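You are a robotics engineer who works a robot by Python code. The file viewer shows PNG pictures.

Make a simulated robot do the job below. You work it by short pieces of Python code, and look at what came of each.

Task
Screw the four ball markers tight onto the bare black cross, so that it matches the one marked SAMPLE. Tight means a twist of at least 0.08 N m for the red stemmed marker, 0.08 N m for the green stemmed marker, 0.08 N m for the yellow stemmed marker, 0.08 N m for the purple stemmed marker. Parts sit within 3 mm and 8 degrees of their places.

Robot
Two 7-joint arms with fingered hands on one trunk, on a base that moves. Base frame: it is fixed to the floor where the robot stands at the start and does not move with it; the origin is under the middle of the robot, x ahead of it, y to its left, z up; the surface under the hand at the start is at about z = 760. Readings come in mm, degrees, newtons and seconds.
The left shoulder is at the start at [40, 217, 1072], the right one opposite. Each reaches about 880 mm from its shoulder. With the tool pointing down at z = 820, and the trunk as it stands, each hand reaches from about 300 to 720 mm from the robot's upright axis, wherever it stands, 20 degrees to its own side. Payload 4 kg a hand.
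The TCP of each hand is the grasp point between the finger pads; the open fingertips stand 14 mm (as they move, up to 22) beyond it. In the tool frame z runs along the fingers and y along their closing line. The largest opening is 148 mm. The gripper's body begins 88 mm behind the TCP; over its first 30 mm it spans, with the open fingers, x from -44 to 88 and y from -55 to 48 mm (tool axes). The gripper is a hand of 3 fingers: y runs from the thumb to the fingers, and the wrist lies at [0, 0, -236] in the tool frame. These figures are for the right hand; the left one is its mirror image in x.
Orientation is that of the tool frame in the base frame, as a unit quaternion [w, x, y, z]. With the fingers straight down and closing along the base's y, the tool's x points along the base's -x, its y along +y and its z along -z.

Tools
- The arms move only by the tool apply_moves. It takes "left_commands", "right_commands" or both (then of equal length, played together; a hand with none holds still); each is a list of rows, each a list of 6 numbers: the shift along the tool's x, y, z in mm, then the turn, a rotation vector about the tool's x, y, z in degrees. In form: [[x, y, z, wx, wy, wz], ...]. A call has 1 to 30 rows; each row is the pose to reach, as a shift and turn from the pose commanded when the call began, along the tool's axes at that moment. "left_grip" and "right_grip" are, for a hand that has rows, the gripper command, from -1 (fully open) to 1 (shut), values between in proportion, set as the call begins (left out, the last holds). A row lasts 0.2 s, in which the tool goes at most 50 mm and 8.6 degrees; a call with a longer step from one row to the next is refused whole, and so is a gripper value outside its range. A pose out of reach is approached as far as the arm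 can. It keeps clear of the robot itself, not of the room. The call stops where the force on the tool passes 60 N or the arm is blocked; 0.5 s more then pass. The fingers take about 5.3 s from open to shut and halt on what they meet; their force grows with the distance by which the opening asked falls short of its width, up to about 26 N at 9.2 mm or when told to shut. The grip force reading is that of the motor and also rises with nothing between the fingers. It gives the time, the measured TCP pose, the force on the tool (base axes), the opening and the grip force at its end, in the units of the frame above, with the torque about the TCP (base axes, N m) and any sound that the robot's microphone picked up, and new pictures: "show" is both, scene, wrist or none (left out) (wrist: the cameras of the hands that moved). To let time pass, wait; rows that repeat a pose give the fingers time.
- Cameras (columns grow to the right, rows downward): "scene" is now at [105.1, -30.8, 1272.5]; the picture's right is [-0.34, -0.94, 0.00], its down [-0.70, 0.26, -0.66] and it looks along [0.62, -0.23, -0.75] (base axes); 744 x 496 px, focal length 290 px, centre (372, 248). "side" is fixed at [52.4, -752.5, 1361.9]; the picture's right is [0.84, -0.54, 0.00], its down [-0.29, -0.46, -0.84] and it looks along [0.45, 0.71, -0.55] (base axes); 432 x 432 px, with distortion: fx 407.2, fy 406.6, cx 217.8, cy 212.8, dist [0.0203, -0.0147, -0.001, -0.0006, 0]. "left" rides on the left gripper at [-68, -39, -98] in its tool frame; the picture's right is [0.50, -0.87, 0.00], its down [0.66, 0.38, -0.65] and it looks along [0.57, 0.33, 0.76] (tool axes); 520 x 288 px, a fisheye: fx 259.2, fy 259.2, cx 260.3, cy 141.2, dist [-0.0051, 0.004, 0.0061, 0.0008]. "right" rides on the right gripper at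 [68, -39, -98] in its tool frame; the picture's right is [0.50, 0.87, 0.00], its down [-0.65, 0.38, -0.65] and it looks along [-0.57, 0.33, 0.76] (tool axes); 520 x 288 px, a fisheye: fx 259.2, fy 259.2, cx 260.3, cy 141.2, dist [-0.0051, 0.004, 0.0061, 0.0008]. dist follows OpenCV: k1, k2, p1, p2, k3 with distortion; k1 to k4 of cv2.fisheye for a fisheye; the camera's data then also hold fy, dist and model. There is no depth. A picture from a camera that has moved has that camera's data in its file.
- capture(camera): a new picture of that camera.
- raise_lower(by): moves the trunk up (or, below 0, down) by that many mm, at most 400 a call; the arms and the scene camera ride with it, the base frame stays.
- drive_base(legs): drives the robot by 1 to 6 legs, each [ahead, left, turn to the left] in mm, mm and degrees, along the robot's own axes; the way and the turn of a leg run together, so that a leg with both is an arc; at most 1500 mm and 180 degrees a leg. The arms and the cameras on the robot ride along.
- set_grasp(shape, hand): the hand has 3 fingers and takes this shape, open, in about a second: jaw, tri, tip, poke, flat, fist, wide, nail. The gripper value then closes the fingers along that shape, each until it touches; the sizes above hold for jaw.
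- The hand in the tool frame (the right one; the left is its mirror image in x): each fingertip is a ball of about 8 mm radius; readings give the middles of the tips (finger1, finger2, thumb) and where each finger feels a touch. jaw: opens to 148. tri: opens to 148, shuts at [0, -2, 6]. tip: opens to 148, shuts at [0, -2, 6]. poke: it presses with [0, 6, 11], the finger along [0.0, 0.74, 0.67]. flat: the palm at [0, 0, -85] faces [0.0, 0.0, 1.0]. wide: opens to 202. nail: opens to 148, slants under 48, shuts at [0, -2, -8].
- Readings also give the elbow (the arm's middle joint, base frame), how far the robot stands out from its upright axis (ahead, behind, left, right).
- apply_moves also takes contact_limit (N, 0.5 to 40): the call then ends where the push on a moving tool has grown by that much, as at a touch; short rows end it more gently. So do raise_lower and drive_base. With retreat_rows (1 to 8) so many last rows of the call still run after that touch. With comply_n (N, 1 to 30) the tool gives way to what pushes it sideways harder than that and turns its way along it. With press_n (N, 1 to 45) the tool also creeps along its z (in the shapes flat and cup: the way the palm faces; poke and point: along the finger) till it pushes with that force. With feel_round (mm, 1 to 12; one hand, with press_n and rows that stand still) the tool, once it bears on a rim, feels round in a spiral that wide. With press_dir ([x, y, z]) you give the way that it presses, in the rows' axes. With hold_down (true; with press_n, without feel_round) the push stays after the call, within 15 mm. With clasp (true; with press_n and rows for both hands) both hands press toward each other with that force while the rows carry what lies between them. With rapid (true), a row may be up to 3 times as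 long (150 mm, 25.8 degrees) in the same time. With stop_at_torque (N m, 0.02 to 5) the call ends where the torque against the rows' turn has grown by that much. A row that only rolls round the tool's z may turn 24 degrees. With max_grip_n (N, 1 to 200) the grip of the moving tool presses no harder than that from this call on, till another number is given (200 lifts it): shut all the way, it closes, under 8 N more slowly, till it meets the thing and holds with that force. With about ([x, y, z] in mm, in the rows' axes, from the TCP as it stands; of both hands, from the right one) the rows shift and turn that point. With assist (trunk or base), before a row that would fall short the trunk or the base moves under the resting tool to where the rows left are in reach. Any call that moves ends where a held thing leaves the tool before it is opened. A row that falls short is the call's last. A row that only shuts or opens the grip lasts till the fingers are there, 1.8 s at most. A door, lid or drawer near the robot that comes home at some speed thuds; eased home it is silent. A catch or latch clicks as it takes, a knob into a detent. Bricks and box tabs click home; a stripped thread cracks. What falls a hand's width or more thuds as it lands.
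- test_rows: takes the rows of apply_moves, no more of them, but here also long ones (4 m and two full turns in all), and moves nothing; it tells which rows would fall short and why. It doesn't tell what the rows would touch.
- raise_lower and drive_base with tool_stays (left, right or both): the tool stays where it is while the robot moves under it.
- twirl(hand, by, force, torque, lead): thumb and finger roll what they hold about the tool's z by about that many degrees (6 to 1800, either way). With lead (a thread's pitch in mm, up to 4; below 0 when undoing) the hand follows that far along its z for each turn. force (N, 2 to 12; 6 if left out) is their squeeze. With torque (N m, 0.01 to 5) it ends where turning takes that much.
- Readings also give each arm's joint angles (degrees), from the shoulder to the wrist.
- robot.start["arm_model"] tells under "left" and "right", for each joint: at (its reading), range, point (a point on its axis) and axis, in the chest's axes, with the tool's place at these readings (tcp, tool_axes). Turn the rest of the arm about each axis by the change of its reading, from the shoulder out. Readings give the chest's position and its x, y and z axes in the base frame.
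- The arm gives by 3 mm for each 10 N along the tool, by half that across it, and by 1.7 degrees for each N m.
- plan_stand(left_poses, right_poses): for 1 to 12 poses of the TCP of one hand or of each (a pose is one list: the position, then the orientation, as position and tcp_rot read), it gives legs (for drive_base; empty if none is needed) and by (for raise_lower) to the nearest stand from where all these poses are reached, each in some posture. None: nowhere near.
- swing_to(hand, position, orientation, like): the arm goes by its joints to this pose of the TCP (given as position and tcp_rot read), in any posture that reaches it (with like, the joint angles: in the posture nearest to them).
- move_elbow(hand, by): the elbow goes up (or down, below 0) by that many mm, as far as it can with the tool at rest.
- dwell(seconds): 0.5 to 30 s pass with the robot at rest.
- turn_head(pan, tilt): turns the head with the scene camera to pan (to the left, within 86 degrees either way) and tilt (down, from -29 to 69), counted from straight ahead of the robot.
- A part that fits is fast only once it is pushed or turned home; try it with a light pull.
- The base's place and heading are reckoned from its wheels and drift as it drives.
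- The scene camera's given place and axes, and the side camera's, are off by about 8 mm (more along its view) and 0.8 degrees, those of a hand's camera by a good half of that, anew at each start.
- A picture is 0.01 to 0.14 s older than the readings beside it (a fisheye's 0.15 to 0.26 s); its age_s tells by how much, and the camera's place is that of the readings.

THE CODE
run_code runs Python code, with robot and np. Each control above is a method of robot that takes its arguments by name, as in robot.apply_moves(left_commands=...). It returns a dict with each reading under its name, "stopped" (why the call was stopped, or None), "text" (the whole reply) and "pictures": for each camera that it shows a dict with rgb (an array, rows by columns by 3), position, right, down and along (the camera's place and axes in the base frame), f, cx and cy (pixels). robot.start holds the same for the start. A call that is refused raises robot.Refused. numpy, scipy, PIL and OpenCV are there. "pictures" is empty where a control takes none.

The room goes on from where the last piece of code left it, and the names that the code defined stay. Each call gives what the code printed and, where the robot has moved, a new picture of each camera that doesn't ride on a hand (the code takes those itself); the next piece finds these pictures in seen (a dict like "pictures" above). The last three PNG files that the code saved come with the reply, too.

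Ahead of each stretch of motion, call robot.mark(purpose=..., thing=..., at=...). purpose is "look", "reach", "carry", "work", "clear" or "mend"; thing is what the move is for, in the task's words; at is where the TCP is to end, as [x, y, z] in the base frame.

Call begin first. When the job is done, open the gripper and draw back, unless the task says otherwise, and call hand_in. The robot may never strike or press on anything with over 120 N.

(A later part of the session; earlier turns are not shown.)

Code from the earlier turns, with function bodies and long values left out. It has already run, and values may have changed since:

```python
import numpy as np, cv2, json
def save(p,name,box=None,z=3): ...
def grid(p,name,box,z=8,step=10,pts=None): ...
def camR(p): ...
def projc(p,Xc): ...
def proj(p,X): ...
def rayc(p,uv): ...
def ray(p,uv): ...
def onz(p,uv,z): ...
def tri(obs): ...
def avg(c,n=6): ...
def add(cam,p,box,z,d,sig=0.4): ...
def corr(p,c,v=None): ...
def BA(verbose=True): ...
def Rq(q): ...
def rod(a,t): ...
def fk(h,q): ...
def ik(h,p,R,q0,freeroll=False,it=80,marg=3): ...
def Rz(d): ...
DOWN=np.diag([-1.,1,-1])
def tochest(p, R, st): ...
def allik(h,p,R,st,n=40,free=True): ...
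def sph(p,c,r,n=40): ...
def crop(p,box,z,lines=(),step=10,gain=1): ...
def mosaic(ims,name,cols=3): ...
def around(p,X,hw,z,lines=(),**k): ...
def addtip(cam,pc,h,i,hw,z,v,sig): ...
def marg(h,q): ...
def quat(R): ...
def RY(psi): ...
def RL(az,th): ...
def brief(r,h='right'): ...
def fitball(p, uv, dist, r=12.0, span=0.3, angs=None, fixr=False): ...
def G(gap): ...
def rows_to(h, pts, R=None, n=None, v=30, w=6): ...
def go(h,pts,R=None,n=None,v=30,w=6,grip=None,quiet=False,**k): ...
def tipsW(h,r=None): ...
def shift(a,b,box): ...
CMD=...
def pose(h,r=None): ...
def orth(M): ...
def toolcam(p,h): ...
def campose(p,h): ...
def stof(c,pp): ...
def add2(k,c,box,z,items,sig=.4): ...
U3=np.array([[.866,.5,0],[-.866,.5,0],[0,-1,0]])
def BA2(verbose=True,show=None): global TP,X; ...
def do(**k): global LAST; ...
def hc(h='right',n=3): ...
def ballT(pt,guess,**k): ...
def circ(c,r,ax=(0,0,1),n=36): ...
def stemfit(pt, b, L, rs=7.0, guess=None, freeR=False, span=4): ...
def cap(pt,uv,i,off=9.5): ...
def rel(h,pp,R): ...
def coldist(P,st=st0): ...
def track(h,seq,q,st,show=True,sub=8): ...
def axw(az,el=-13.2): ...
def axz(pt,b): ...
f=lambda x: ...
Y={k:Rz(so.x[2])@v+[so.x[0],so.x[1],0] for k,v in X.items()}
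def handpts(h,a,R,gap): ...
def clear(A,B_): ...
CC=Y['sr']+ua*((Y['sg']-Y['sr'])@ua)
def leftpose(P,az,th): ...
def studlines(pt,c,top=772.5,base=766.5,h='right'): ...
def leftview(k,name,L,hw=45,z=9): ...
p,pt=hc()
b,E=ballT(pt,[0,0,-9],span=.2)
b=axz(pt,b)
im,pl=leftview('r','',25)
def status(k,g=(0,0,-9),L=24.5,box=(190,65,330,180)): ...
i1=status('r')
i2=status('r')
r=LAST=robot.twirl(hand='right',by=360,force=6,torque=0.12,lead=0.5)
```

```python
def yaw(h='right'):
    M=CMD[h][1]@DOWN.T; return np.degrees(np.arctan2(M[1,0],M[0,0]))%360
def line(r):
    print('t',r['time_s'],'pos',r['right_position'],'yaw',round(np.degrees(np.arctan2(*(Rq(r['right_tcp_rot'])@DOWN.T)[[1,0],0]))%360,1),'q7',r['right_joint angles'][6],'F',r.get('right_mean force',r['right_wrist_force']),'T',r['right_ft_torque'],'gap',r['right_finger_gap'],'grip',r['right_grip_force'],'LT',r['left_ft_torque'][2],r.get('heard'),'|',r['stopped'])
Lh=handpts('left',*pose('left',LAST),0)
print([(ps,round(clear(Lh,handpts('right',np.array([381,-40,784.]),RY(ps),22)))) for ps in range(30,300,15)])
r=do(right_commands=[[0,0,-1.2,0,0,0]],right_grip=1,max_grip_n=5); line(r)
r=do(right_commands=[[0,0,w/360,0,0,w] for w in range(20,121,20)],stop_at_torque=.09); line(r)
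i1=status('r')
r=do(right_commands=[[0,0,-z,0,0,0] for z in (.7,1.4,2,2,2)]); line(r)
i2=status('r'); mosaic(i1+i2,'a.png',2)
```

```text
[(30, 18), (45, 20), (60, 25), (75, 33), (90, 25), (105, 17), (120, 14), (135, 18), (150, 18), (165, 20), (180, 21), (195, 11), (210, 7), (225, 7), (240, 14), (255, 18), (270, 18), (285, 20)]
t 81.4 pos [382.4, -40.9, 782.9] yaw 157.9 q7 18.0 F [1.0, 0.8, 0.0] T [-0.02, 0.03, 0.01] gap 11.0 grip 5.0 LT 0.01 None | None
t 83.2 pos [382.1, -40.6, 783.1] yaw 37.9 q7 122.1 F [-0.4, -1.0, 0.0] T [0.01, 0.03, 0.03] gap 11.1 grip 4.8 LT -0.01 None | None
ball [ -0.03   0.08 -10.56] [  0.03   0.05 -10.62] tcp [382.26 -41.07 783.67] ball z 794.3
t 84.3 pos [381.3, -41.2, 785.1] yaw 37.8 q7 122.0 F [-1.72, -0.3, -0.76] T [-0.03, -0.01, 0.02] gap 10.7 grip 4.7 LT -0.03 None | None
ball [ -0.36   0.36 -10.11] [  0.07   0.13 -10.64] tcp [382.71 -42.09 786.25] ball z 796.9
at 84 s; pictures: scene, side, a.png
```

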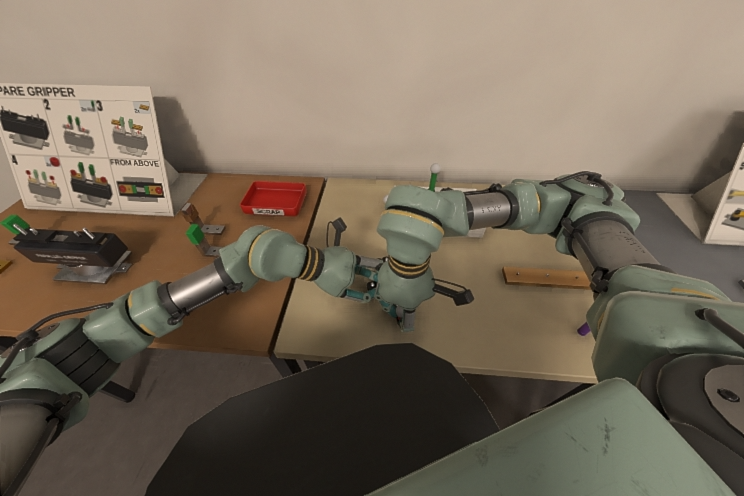

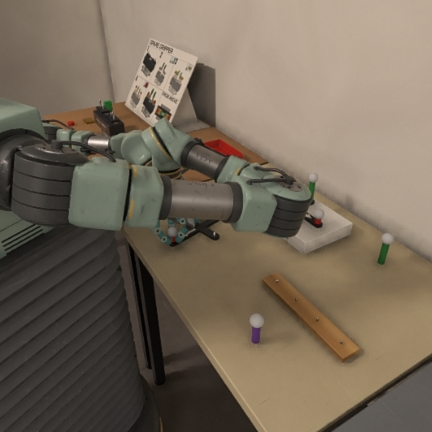

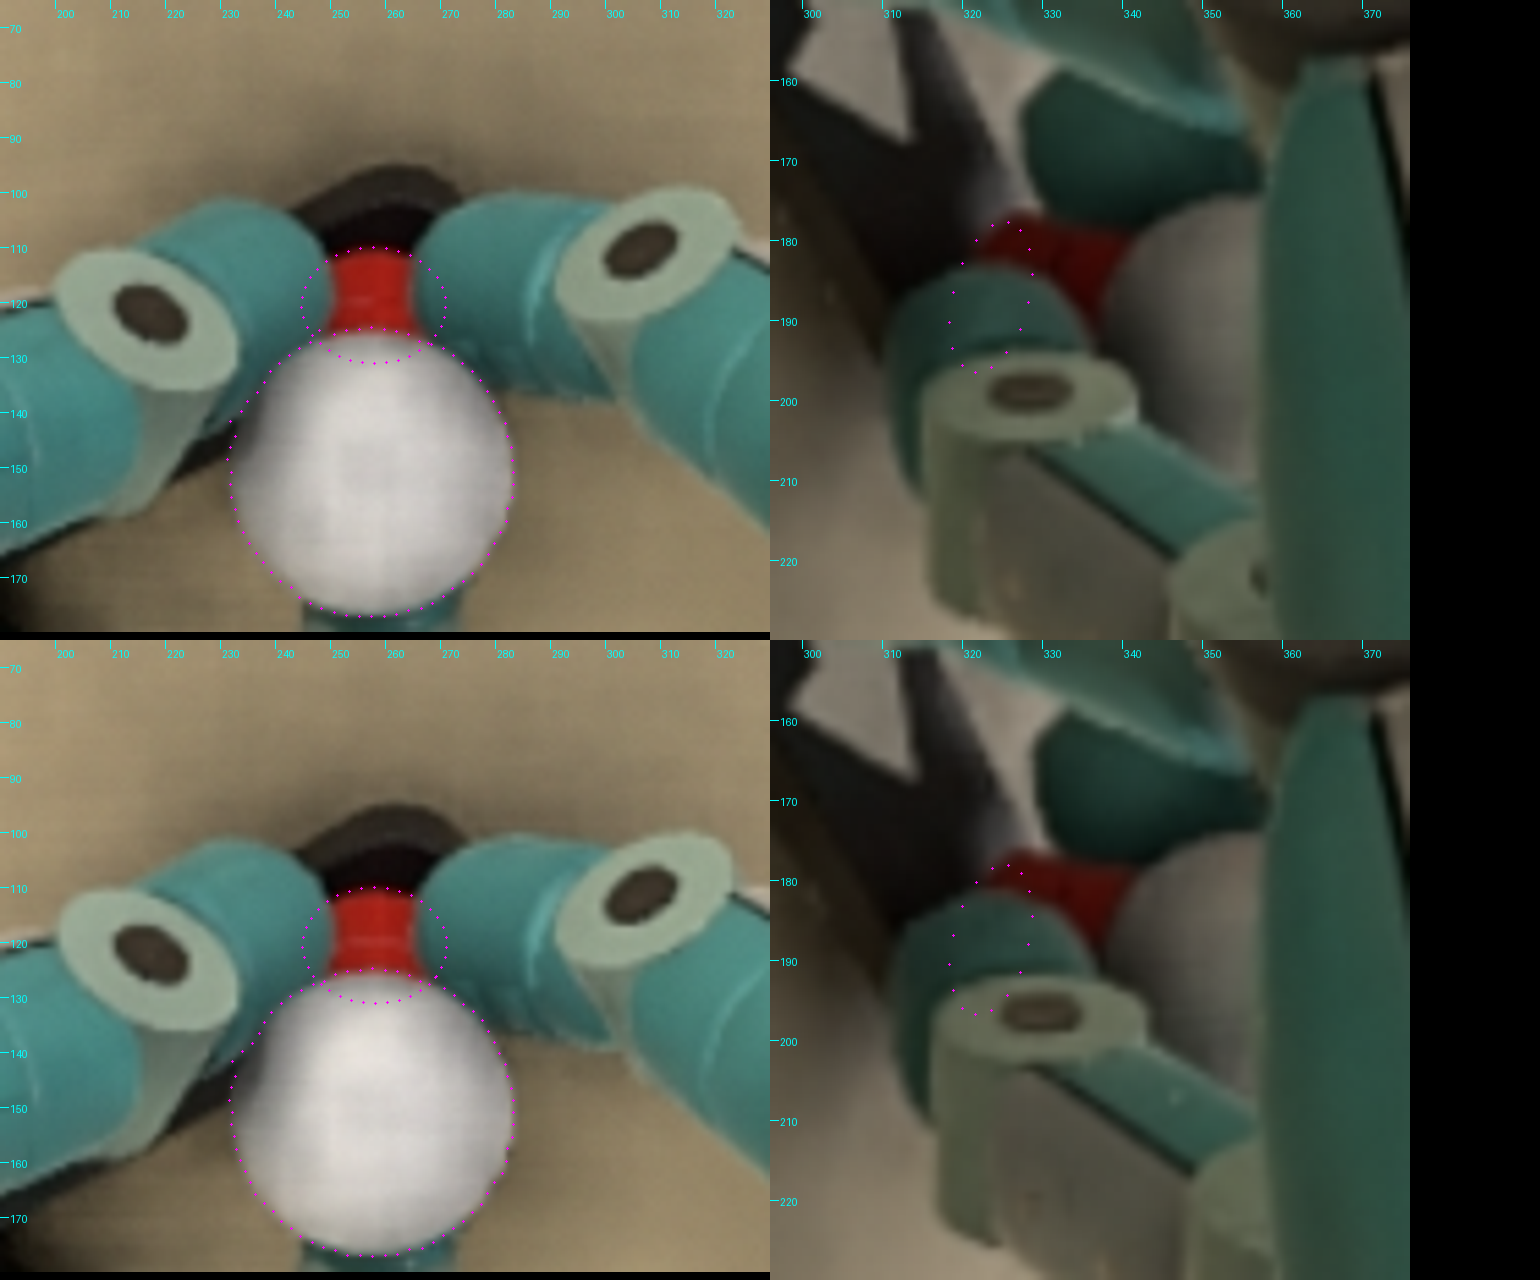

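```python
def roll(deg,dz=0,step=24,dxy=(0,0),**k):
    n=int(np.ceil(abs(deg)/step-1e-6)); return do(right_commands=[[dxy[0],dxy[1],dz,0,0,deg*i/n] for i in range(1,n+1)],**k)
print(robot.test_rows(right_commands=[[0,0,1,0,0,-w] for w in range(20,231,15)])['text'])
def cycle(hi,lo,dz=0,gap=21,grip=5,tq=.07):
    r=do(right_commands=[[0,0,dz,0,0,0]],right_grip=G(gap))
    r=roll(yaw()-hi); 
    if r['stopped']: line(r); return r
    r=do(right_commands=[[0]*6],right_grip=1,max_grip_n=grip)
    r=roll(hi-lo,step=20,stop_at_torque=tq); line(r); return r
r=cycle(185,50,dz=1.5); i1=status('r')
if not r['stopped']:
    r=cycle(185,50,dz=.3)
i2=status('r'); mosaic(i1+i2,'a.png',2)
```

```text
every row is in reach
right fingertips at the last pose, as now bent (base frame): [[390.0, -28.0, 779.0], [389.0, -52.0, 779.0], [369.0, -39.0, 779.0]]
t 90.7 pos [382.7, -40.6, 784.0] yaw 50.3 q7 111.1 F [-0.2, -1.6, 0.4] T [0.01, 0.01, 0.02] gap 9.9 grip 4.9 LT -0.04 None | None
ball [ -0.47  -0.16 -10.57] [ -0.18  -0.32 -10.93] tcp [383.57 -39.73 783.67] ball z 794.6
t 98.7 pos [383.1, -39.8, 784.2] yaw 49.9 q7 110.9 F [0.3, -1.0, 0.1] T [-0.03, 0.01, 0.02] gap 11.8 grip 4.3 LT 0.0 None | None
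ball [-0.15  0.83 -9.57] [  0.32   0.57 -10.15] tcp [382.43 -40.63 782.88] ball z 793.03
at 100 s; pictures: scene, side, a.png
```

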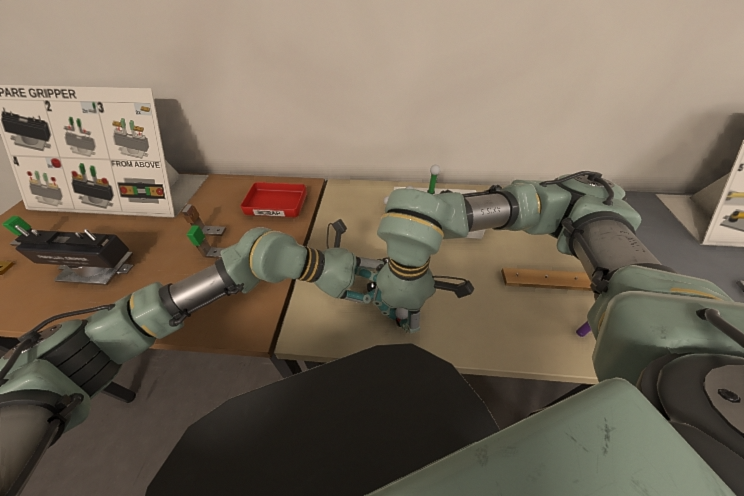

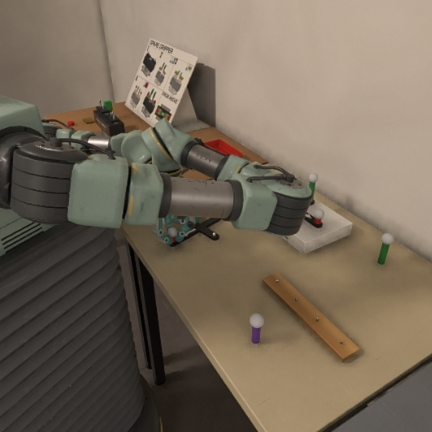

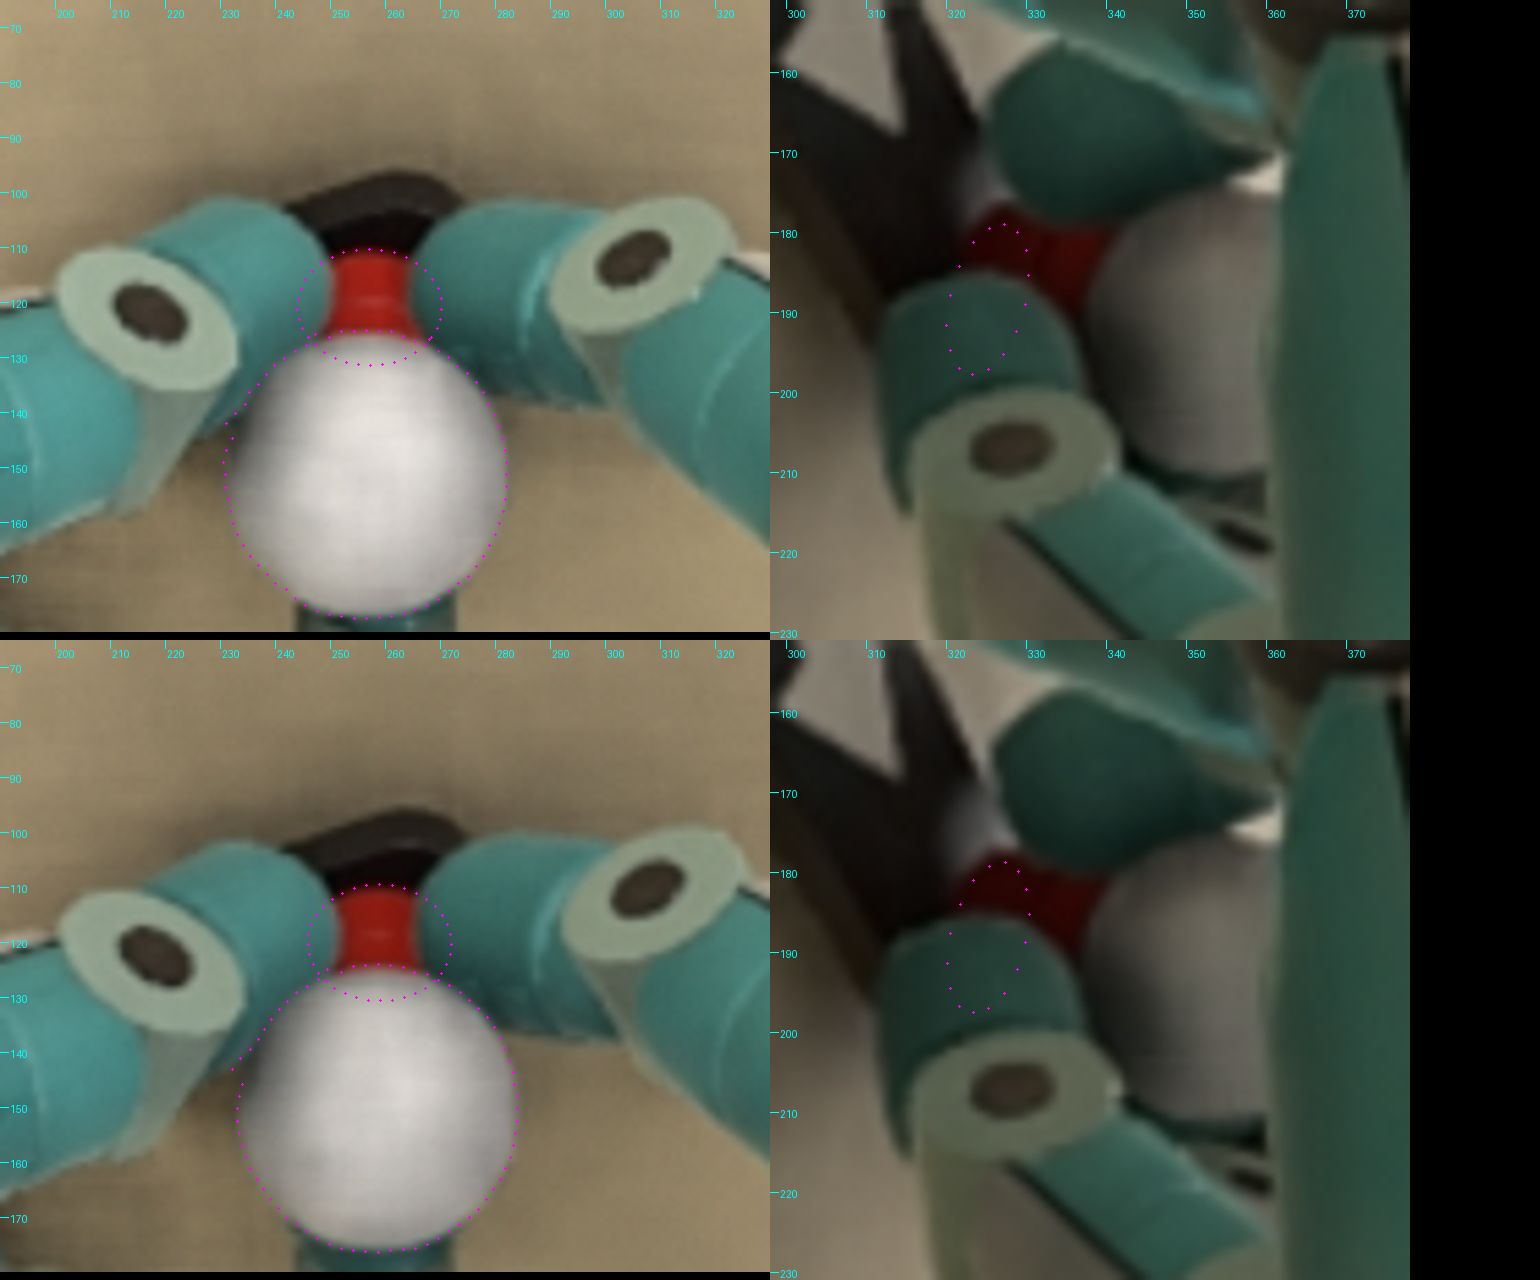

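```python
brief(LAST,'left')
ims=[]
for i in range(2):
    r=cycle(185,50,dz=.2,grip=8); ims+=status('r'); print(r['left_position'],r['left_fingertips'],r['chest position'])
    if r['stopped']: break
mosaic(ims,'a.png',2)
```

```text
t 98.7 stopped None
  left position [458.0, 2.1, 778.3]
  left tcp_rot [0.064, -0.121, 0.886, -0.443]
  left wrist_force [-1.8, 0.3, 9.1]
  left ft_torque [-0.02, -0.02, 0.0]
  left finger_gap 6.8
  left grip_force 2.7
  left fingertips [[-5.6, -0.9, 3.5], [6.7, -0.6, 3.3], [0.1, -11.8, 6.4]]
  left joint angles [61.2, 16.1, -79.2, 98.0, -109.7, 53.6, -42.0]
   {'left_still pressing with': 10, 'left_touch': [[-6.1, 1.6, 6.2], [5.5, 1.6, 7.5], None], 'right_touch': [[6.9, 2.6, 4.2], [-6.2, 3.6, 6.7], [-0.4, -7.4, 4.9]], "right joints allow a turn about the tool's z of": [80.0, -320.0], 'robot x, y, heading': [6.6, -16.7, 23.4], 'chest position': [10.9, -14.4, 1074.5]}
t 107.8 pos [382.5, -38.9, 783.9] yaw 50.1 q7 111.5 F [-3.0, -0.2, -0.1] T [0.01, 0.01, -0.01] gap 12.0 grip 5.3 LT 0.02 None | None
ball [ -0.43  -0.11 -10.57] [ -0.14  -0.26 -10.92] tcp [381.51 -40.37 784.19] ball z 795.11
[458.1, 2.0, 778.3] [[-7.2, -0.9, 2.3], [5.8, -1.3, 2.9], [0.1, -11.8, 6.4]] [10.5, -12.3, 1073.1]
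t 115.3 pos [381.6, -39.7, 782.8] yaw 49.8 q7 111.6 F [0.5, 0.7, 0.3] T [-0.01, -0.01, 0.02] gap 13.6 grip 8.0 LT 0.02 None | None
ball [ -0.22  -0.62 -10.98] [ -0.31  -0.57 -10.87] tcp [381.38 -40.81 782.32] ball z 793.19
[458.4, 1.8, 778.3] [[-7.2, -0.9, 2.3], [5.8, -1.2, 3.2], [0.1, -11.8, 6.4]] [11.0, -13.3, 1071.6]
at 116 s; pictures: scene, side, a.png
```

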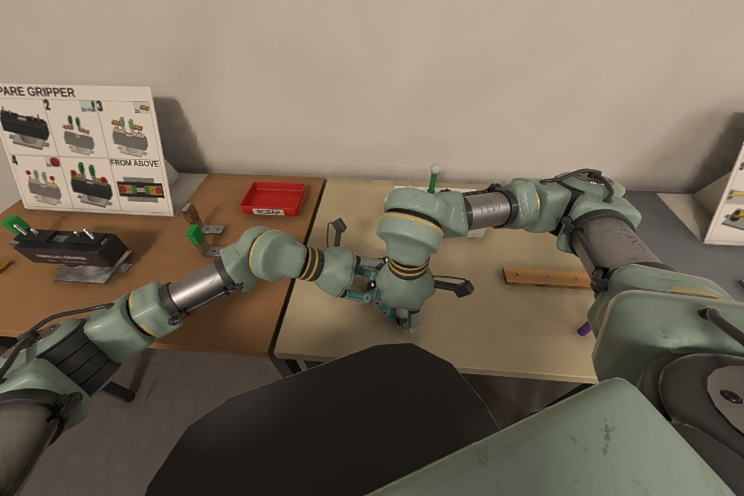

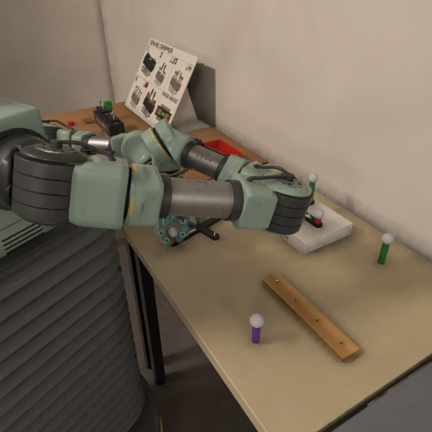

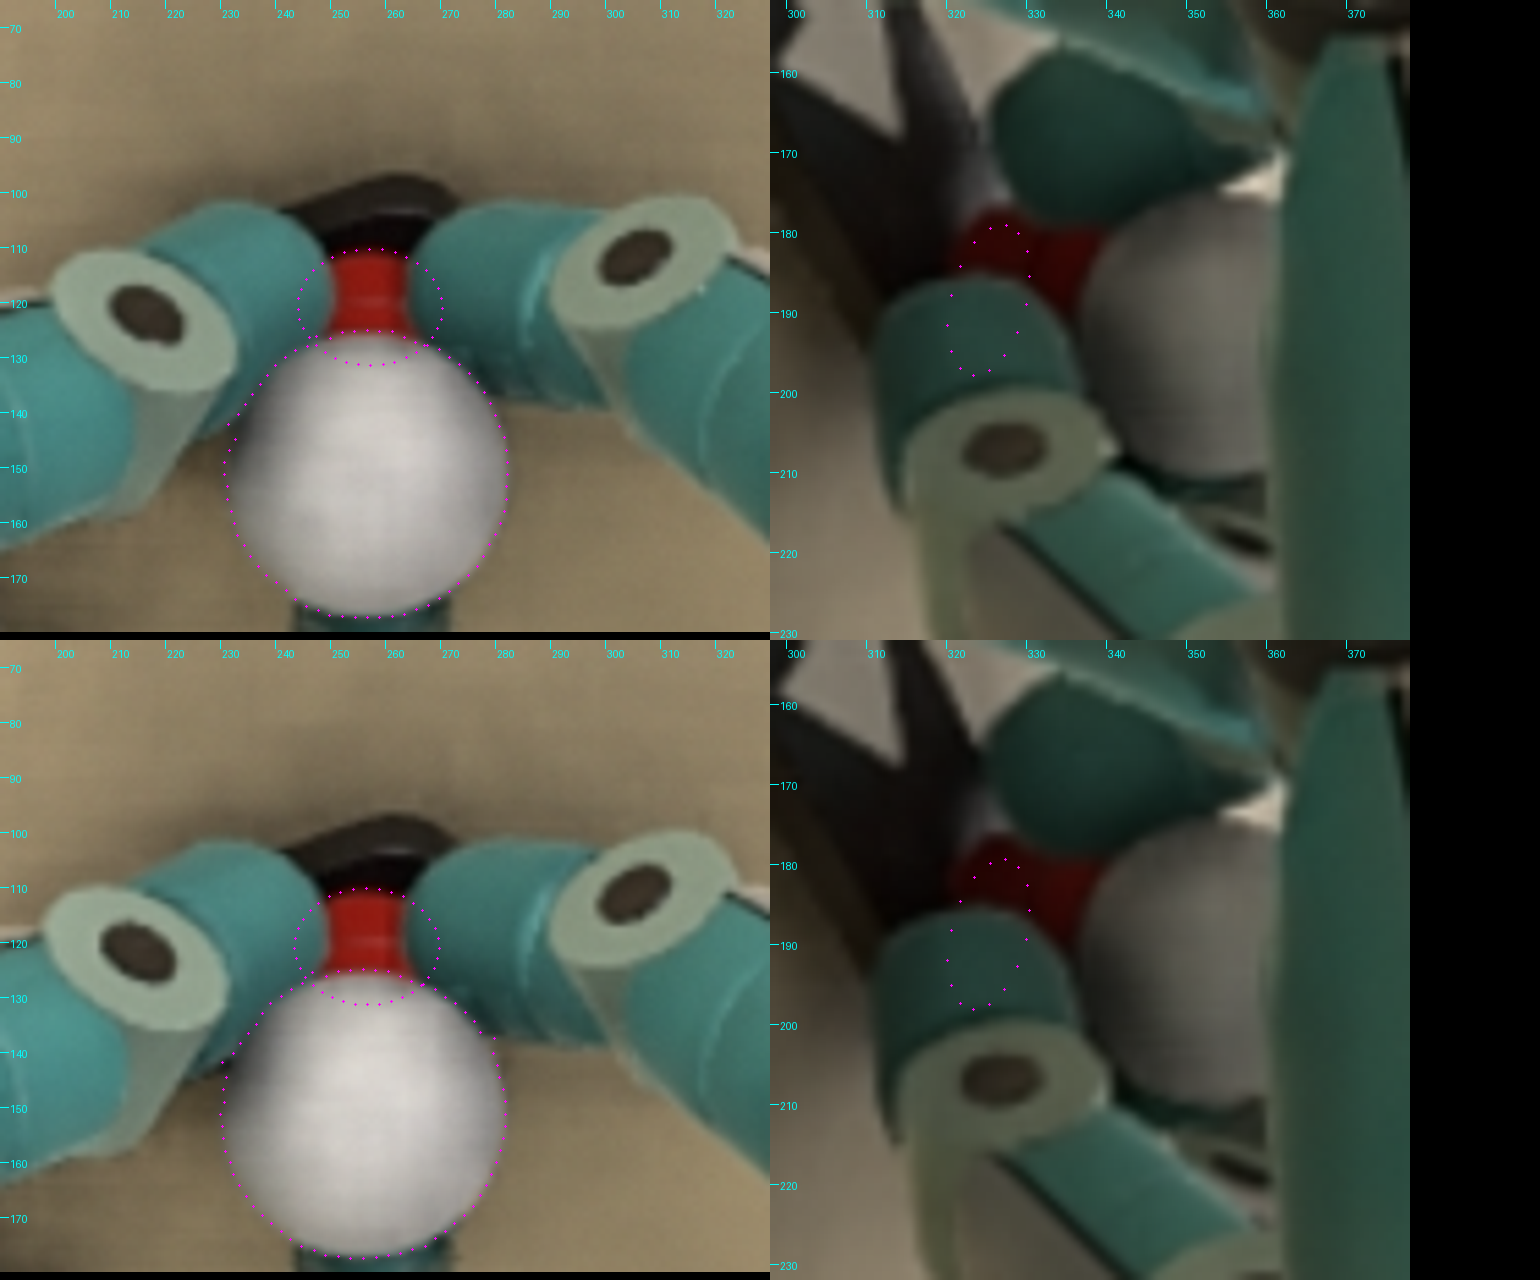

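```python
r=do(right_commands=[[0,0,-.8,0,0,0]],right_grip=G(21)); line(r)
r=roll(yaw()-185); line(r); print(r['left_wrist_force'],r['chest position'],r['right_joint angles'])
S={c:corr(avg(c,1),c) for c in('scene','side')}
mosaic([around(S[c],CC+[-40,0,60],50,8,gain=1.4) for c in S],'c.png')
crop(avg('left',1),(0,0,520,288),3,gain=1.3,step=20).save('b.png')
i1=status('r')
r=do(right_commands=[[0]*6],right_grip=1,max_grip_n=9); line(r)
r=roll(135,step=20,stop_at_torque=.07); line(r); print(r['chest position'],r['right_joint angles'])
mosaic(i1+status('r'),'a.png',2)
```

```text
t 119.7 pos [383.1, -39.5, 784.4] yaw 49.8 q7 111.5 F [-0.4, -0.1, 0.8] T [-0.07, 0.0, -0.02] gap 19.5 grip 0.0 LT -0.01 None | None
t 121.5 pos [382.9, -41.1, 783.7] yaw 185.0 q7 -6.5 F [0.0, 0.3, 0.4] T [-0.02, -0.01, -0.04] gap 20.5 grip 0.2 LT -0.01 None | None
[0.3, -0.5, 9.8] [10.1, -13.8, 1069.9] [91.3, 43.0, -103.5, 137.6, -128.6, 98.1, -6.5]
ball [-0.76 -0.06 -8.76] [-0.2  -0.37 -9.46] tcp [382.49 -41.32 783.01] ball z 792.47
t 125.1 pos [383.2, -40.9, 783.5] yaw 185.0 q7 -6.4 F [0.28, 0.38, 0.03] T [0.0, 0.01, -0.01] gap 10.8 grip 8.5 LT -0.04 None | None
t 127.2 pos [381.2, -39.2, 784.7] yaw 49.9 q7 112.2 F [0.0, -1.6, -0.1] T [-0.01, -0.04, -0.01] gap 11.2 grip 8.8 LT 0.0 None | None
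[10.0, -14.0, 1069.9] [70.7, 43.1, -77.9, 137.7, -144.0, 124.5, 112.2]
ball [-0.85 -0.12 -8.86] [-0.25 -0.45 -9.61] tcp [382.18 -39.52 784.64] ball z 794.25
at 128 s; pictures: scene, side, c.png, b.png, a.png
```

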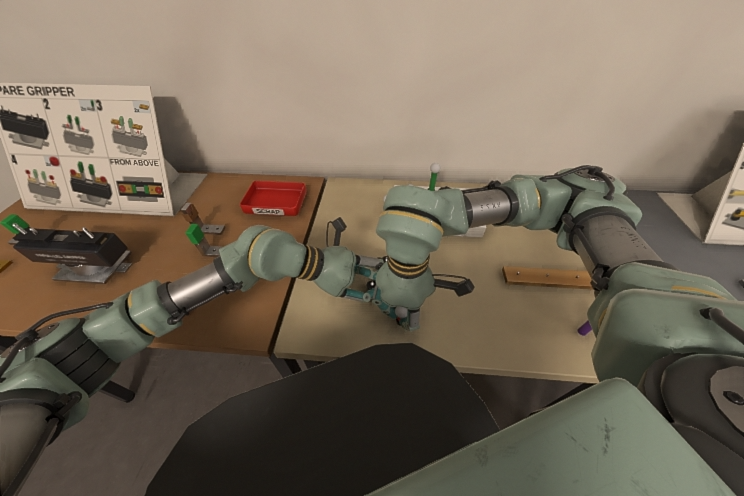

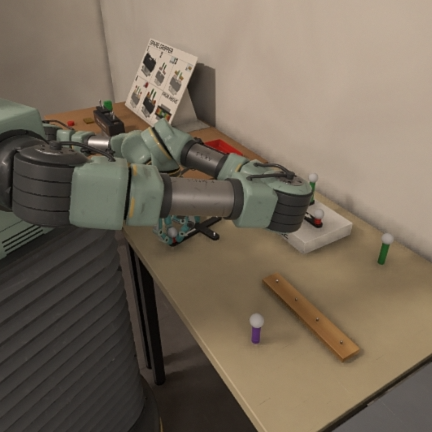

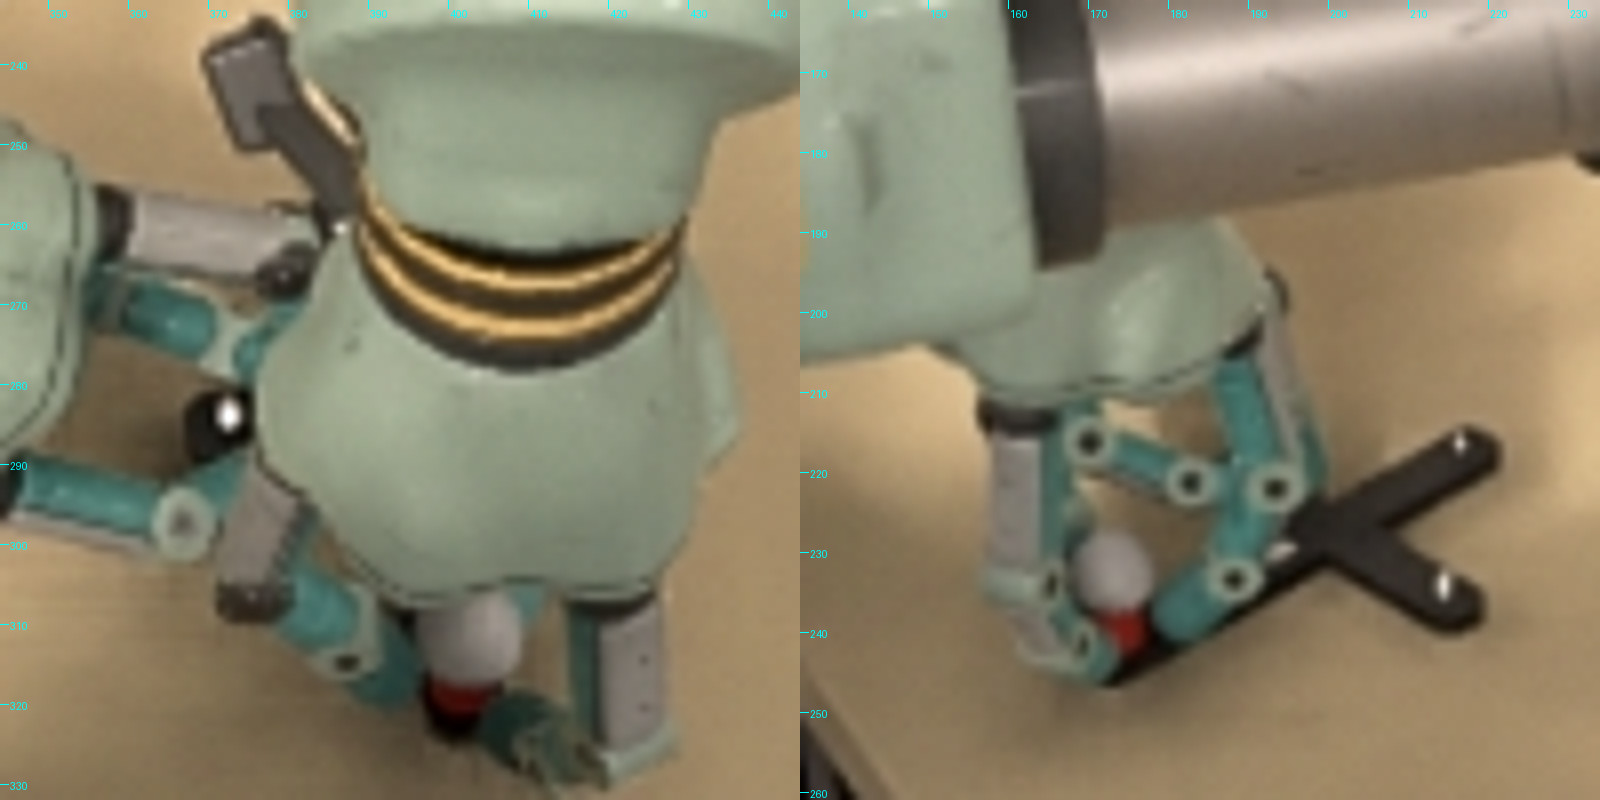

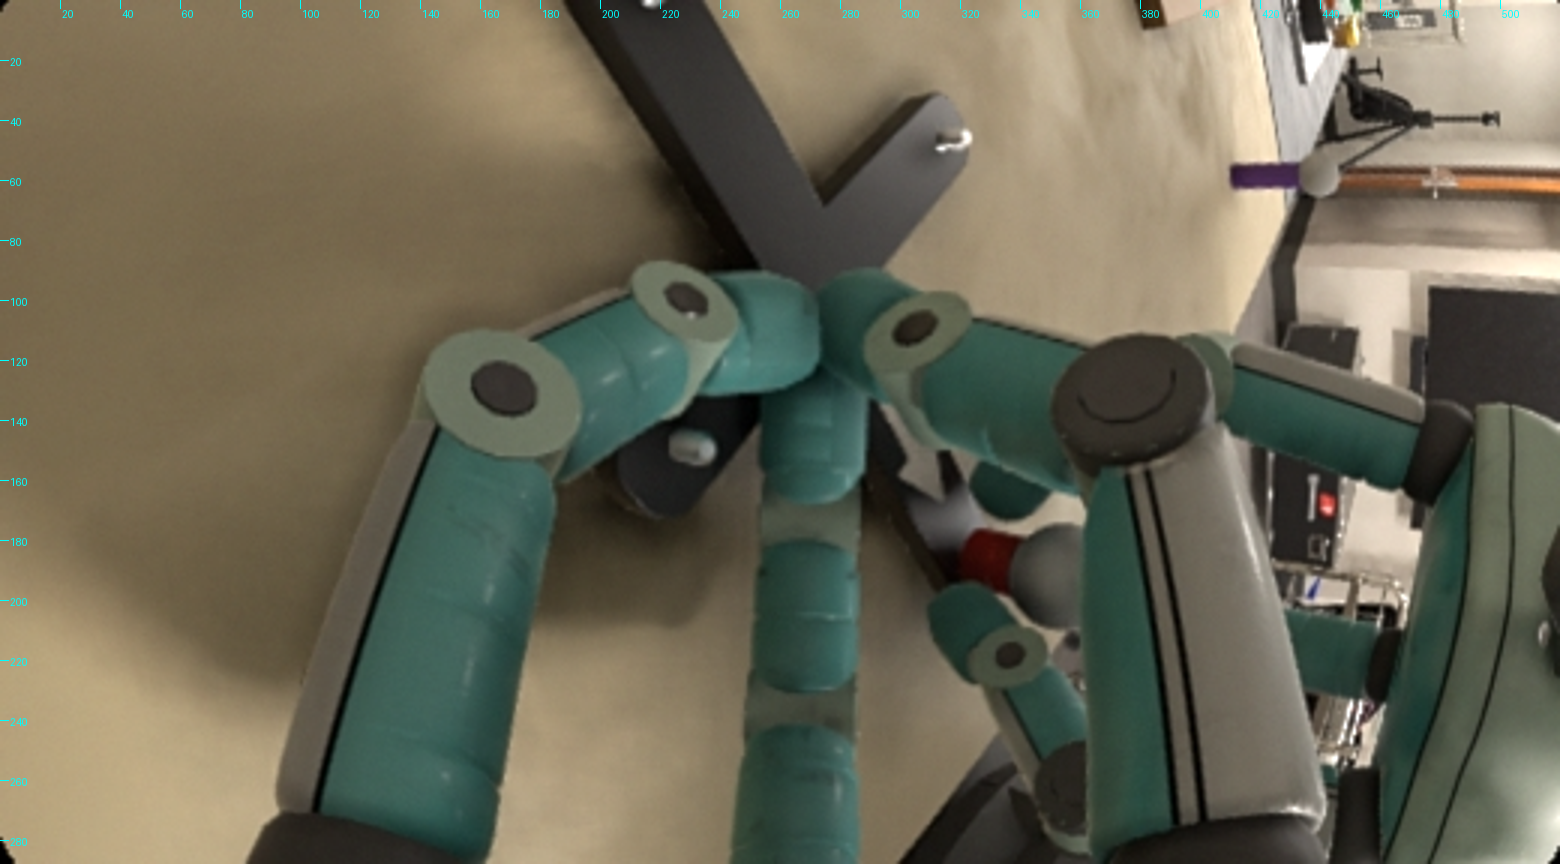

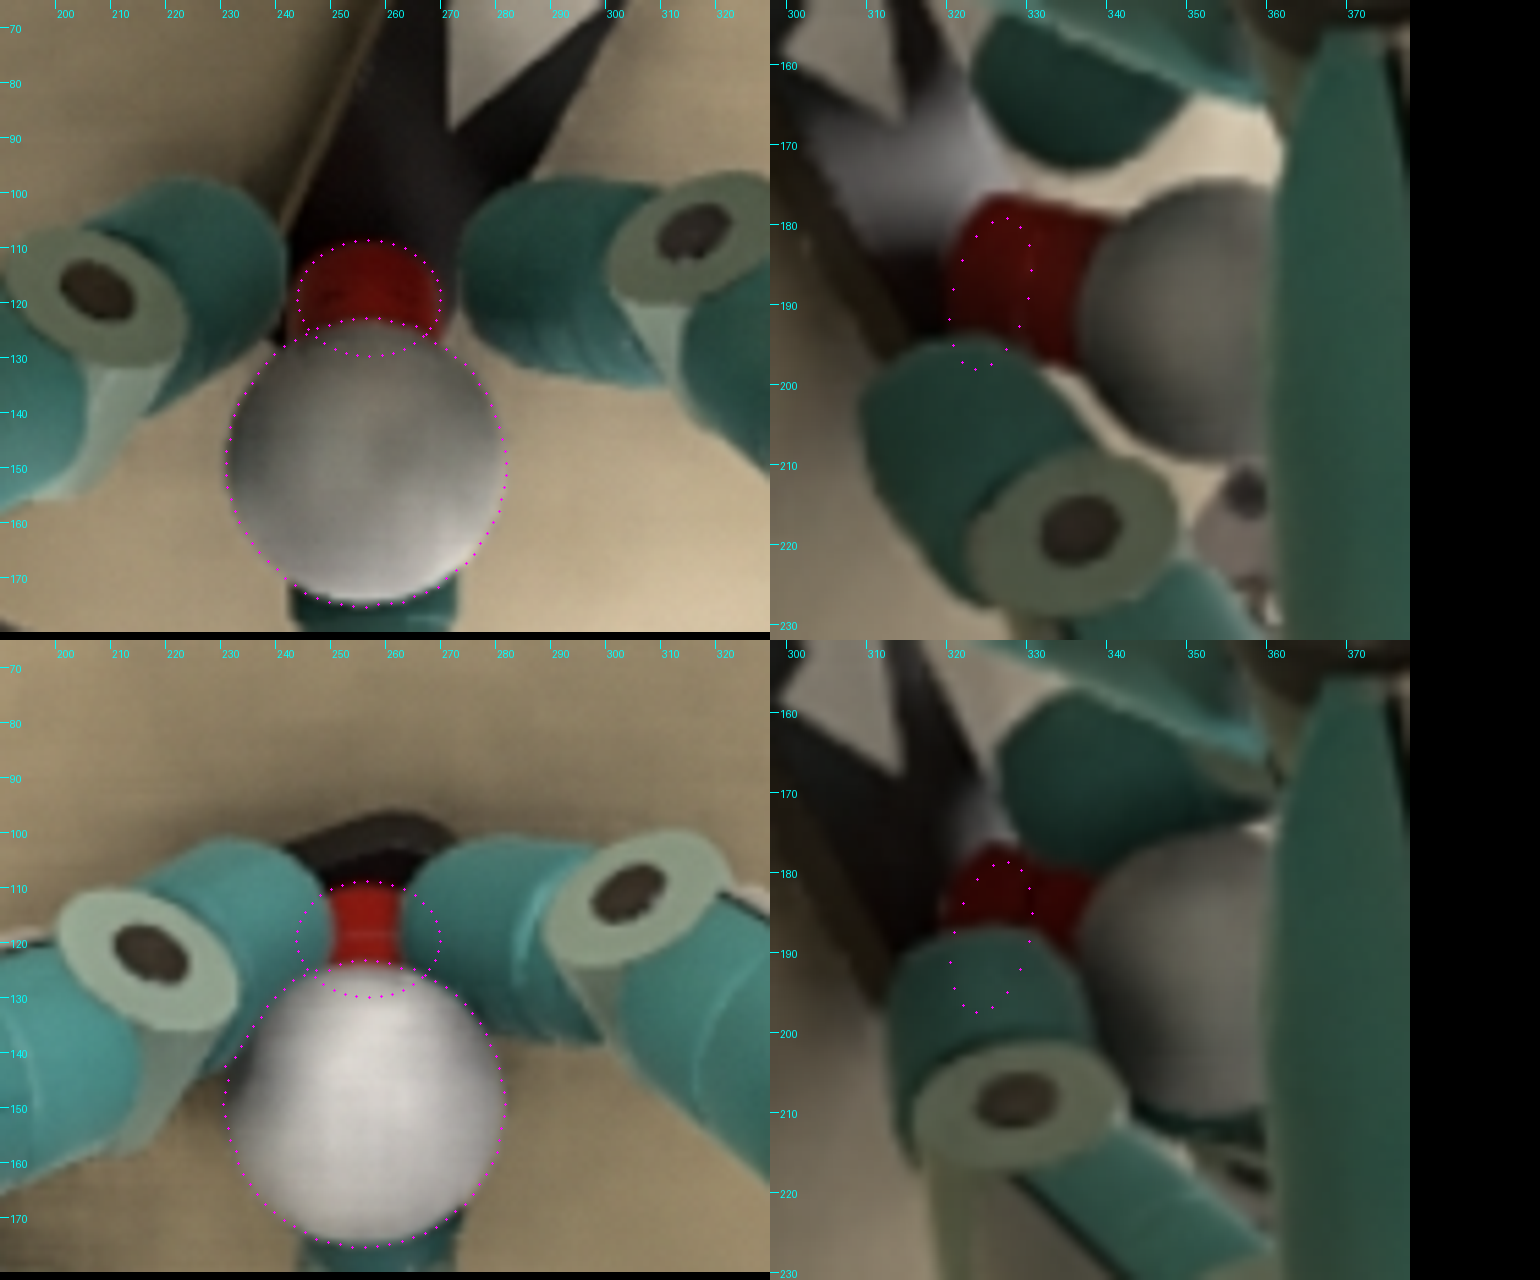

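```python
for i in range(4):
    r=cycle(185,50,dz=.2,grip=9)
    if r['stopped']: break
mosaic(status('r'),'a.png',2)
```

```text
t 136.4 pos [383.5, -39.2, 784.5] yaw 49.8 q7 112.1 F [1.2, -1.3, -0.2] T [-0.02, 0.03, 0.03] gap 10.0 grip 5.8 LT -0.02 None | None
t 143.2 pos [383.0, -40.5, 784.3] yaw 50.2 q7 112.3 F [0.9, 0.7, 0.6] T [0.03, 0.03, 0.09] gap 12.5 grip 8.9 LT 0.04 None | stopped in row 7 (right hand): the torque grew by the amount asked; the commanded pose is now the measured one
ball [ 0.1   0.39 -8.03] [ 0.19  0.34 -8.14] tcp [382.74 -41.05 784.24] ball z 792.38
at 143 s; pictures: scene, side, a.png
```

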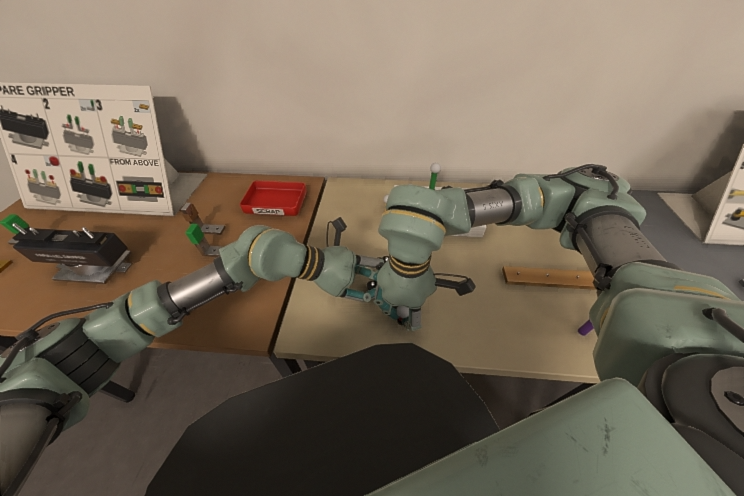

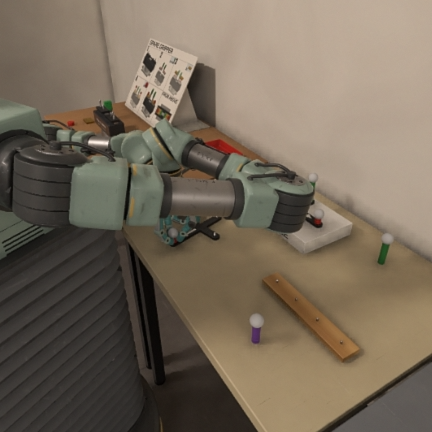

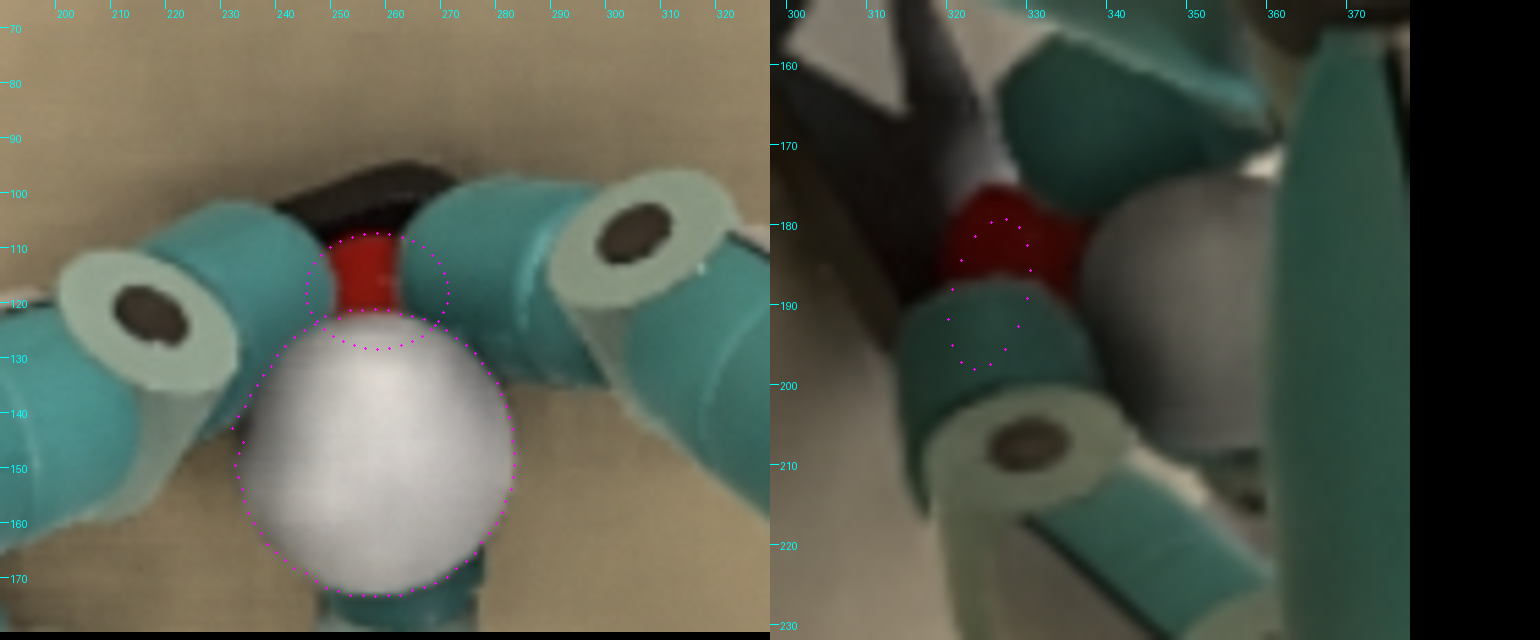

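```python
def tighten(grip=15,goal=.135,step=5,nmax=7):
    Ts=[]
    for i in range(nmax):
        k=dict(right_grip=1,max_grip_n=grip) if i==0 else {}
        r=do(right_commands=[[0,0,0,0,0,step/2],[0,0,0,0,0,step]],**k); line(r); Ts.append(r['right_ft_torque'][2])
        t=np.array(r['right_fingertips']); print('    side give',np.cross(U3,t)[:,2].round(1),'left F',r['left_wrist_force'])
        if r['stopped'] or r.get('heard') or Ts[-1]>goal+.05 or (len(Ts)>1 and np.mean(Ts[-2:])>=goal): break
    return Ts
Ts=tighten()
mosaic(status('r'),'a.png',2)
```

```text
t 144.0 pos [382.8, -40.5, 784.2] yaw 45.4 q7 116.2 F [0.0, 1.4, -0.1] T [0.03, -0.03, 0.08] gap 12.6 grip 15.0 LT 0.02 None | None
    side give [-1.7 -1.9  0.1] left F [0.6, -0.5, 9.8]
t 144.9 pos [382.8, -40.5, 784.0] yaw 40.5 q7 120.4 F [1.9, 2.0, 1.2] T [0.01, -0.02, 0.14] gap 12.6 grip 14.8 LT -0.02 None | None
    side give [-1.1 -0.6  0.1] left F [-0.7, -0.9, 9.5]
t 145.9 pos [383.9, -41.9, 783.0] yaw 35.3 q7 124.6 F [-1.7, -1.9, 0.6] T [-0.03, 0.16, 0.06] gap 10.6 grip 14.9 LT 0.0 None | None
    side give [ 5.1 11.1  0. ] left F [1.3, 2.1, 10.0]
t 146.9 pos [384.1, -40.7, 784.3] yaw 30.4 q7 128.7 F [1.8, -1.1, -0.2] T [0.01, 0.03, -0.04] gap 7.4 grip 0.1 LT 0.0 None | None
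    side give [-0.6  4.5  0.2] left F [-1.6, 1.4, 8.7]
t 148.2 pos [385.5, -40.5, 783.4] yaw 28.3 q7 130.3 F [1.5, 1.1, -0.9] T [0.0, 0.01, 0.01] gap 5.9 grip 3.1 LT -0.04 None | stopped in row 1 (right hand): the held thing left the tool; the commanded pose is now the measured one
    side give [-0.4  2.   0.2] left F [0.7, 1.0, 10.2]
ball [-1.69  0.07 -8.22] [-0.35 -0.65 -9.88] tcp [383.4  -40.87 784.12] ball z 794.0
at 149 s; pictures: scene, side, a.png
```

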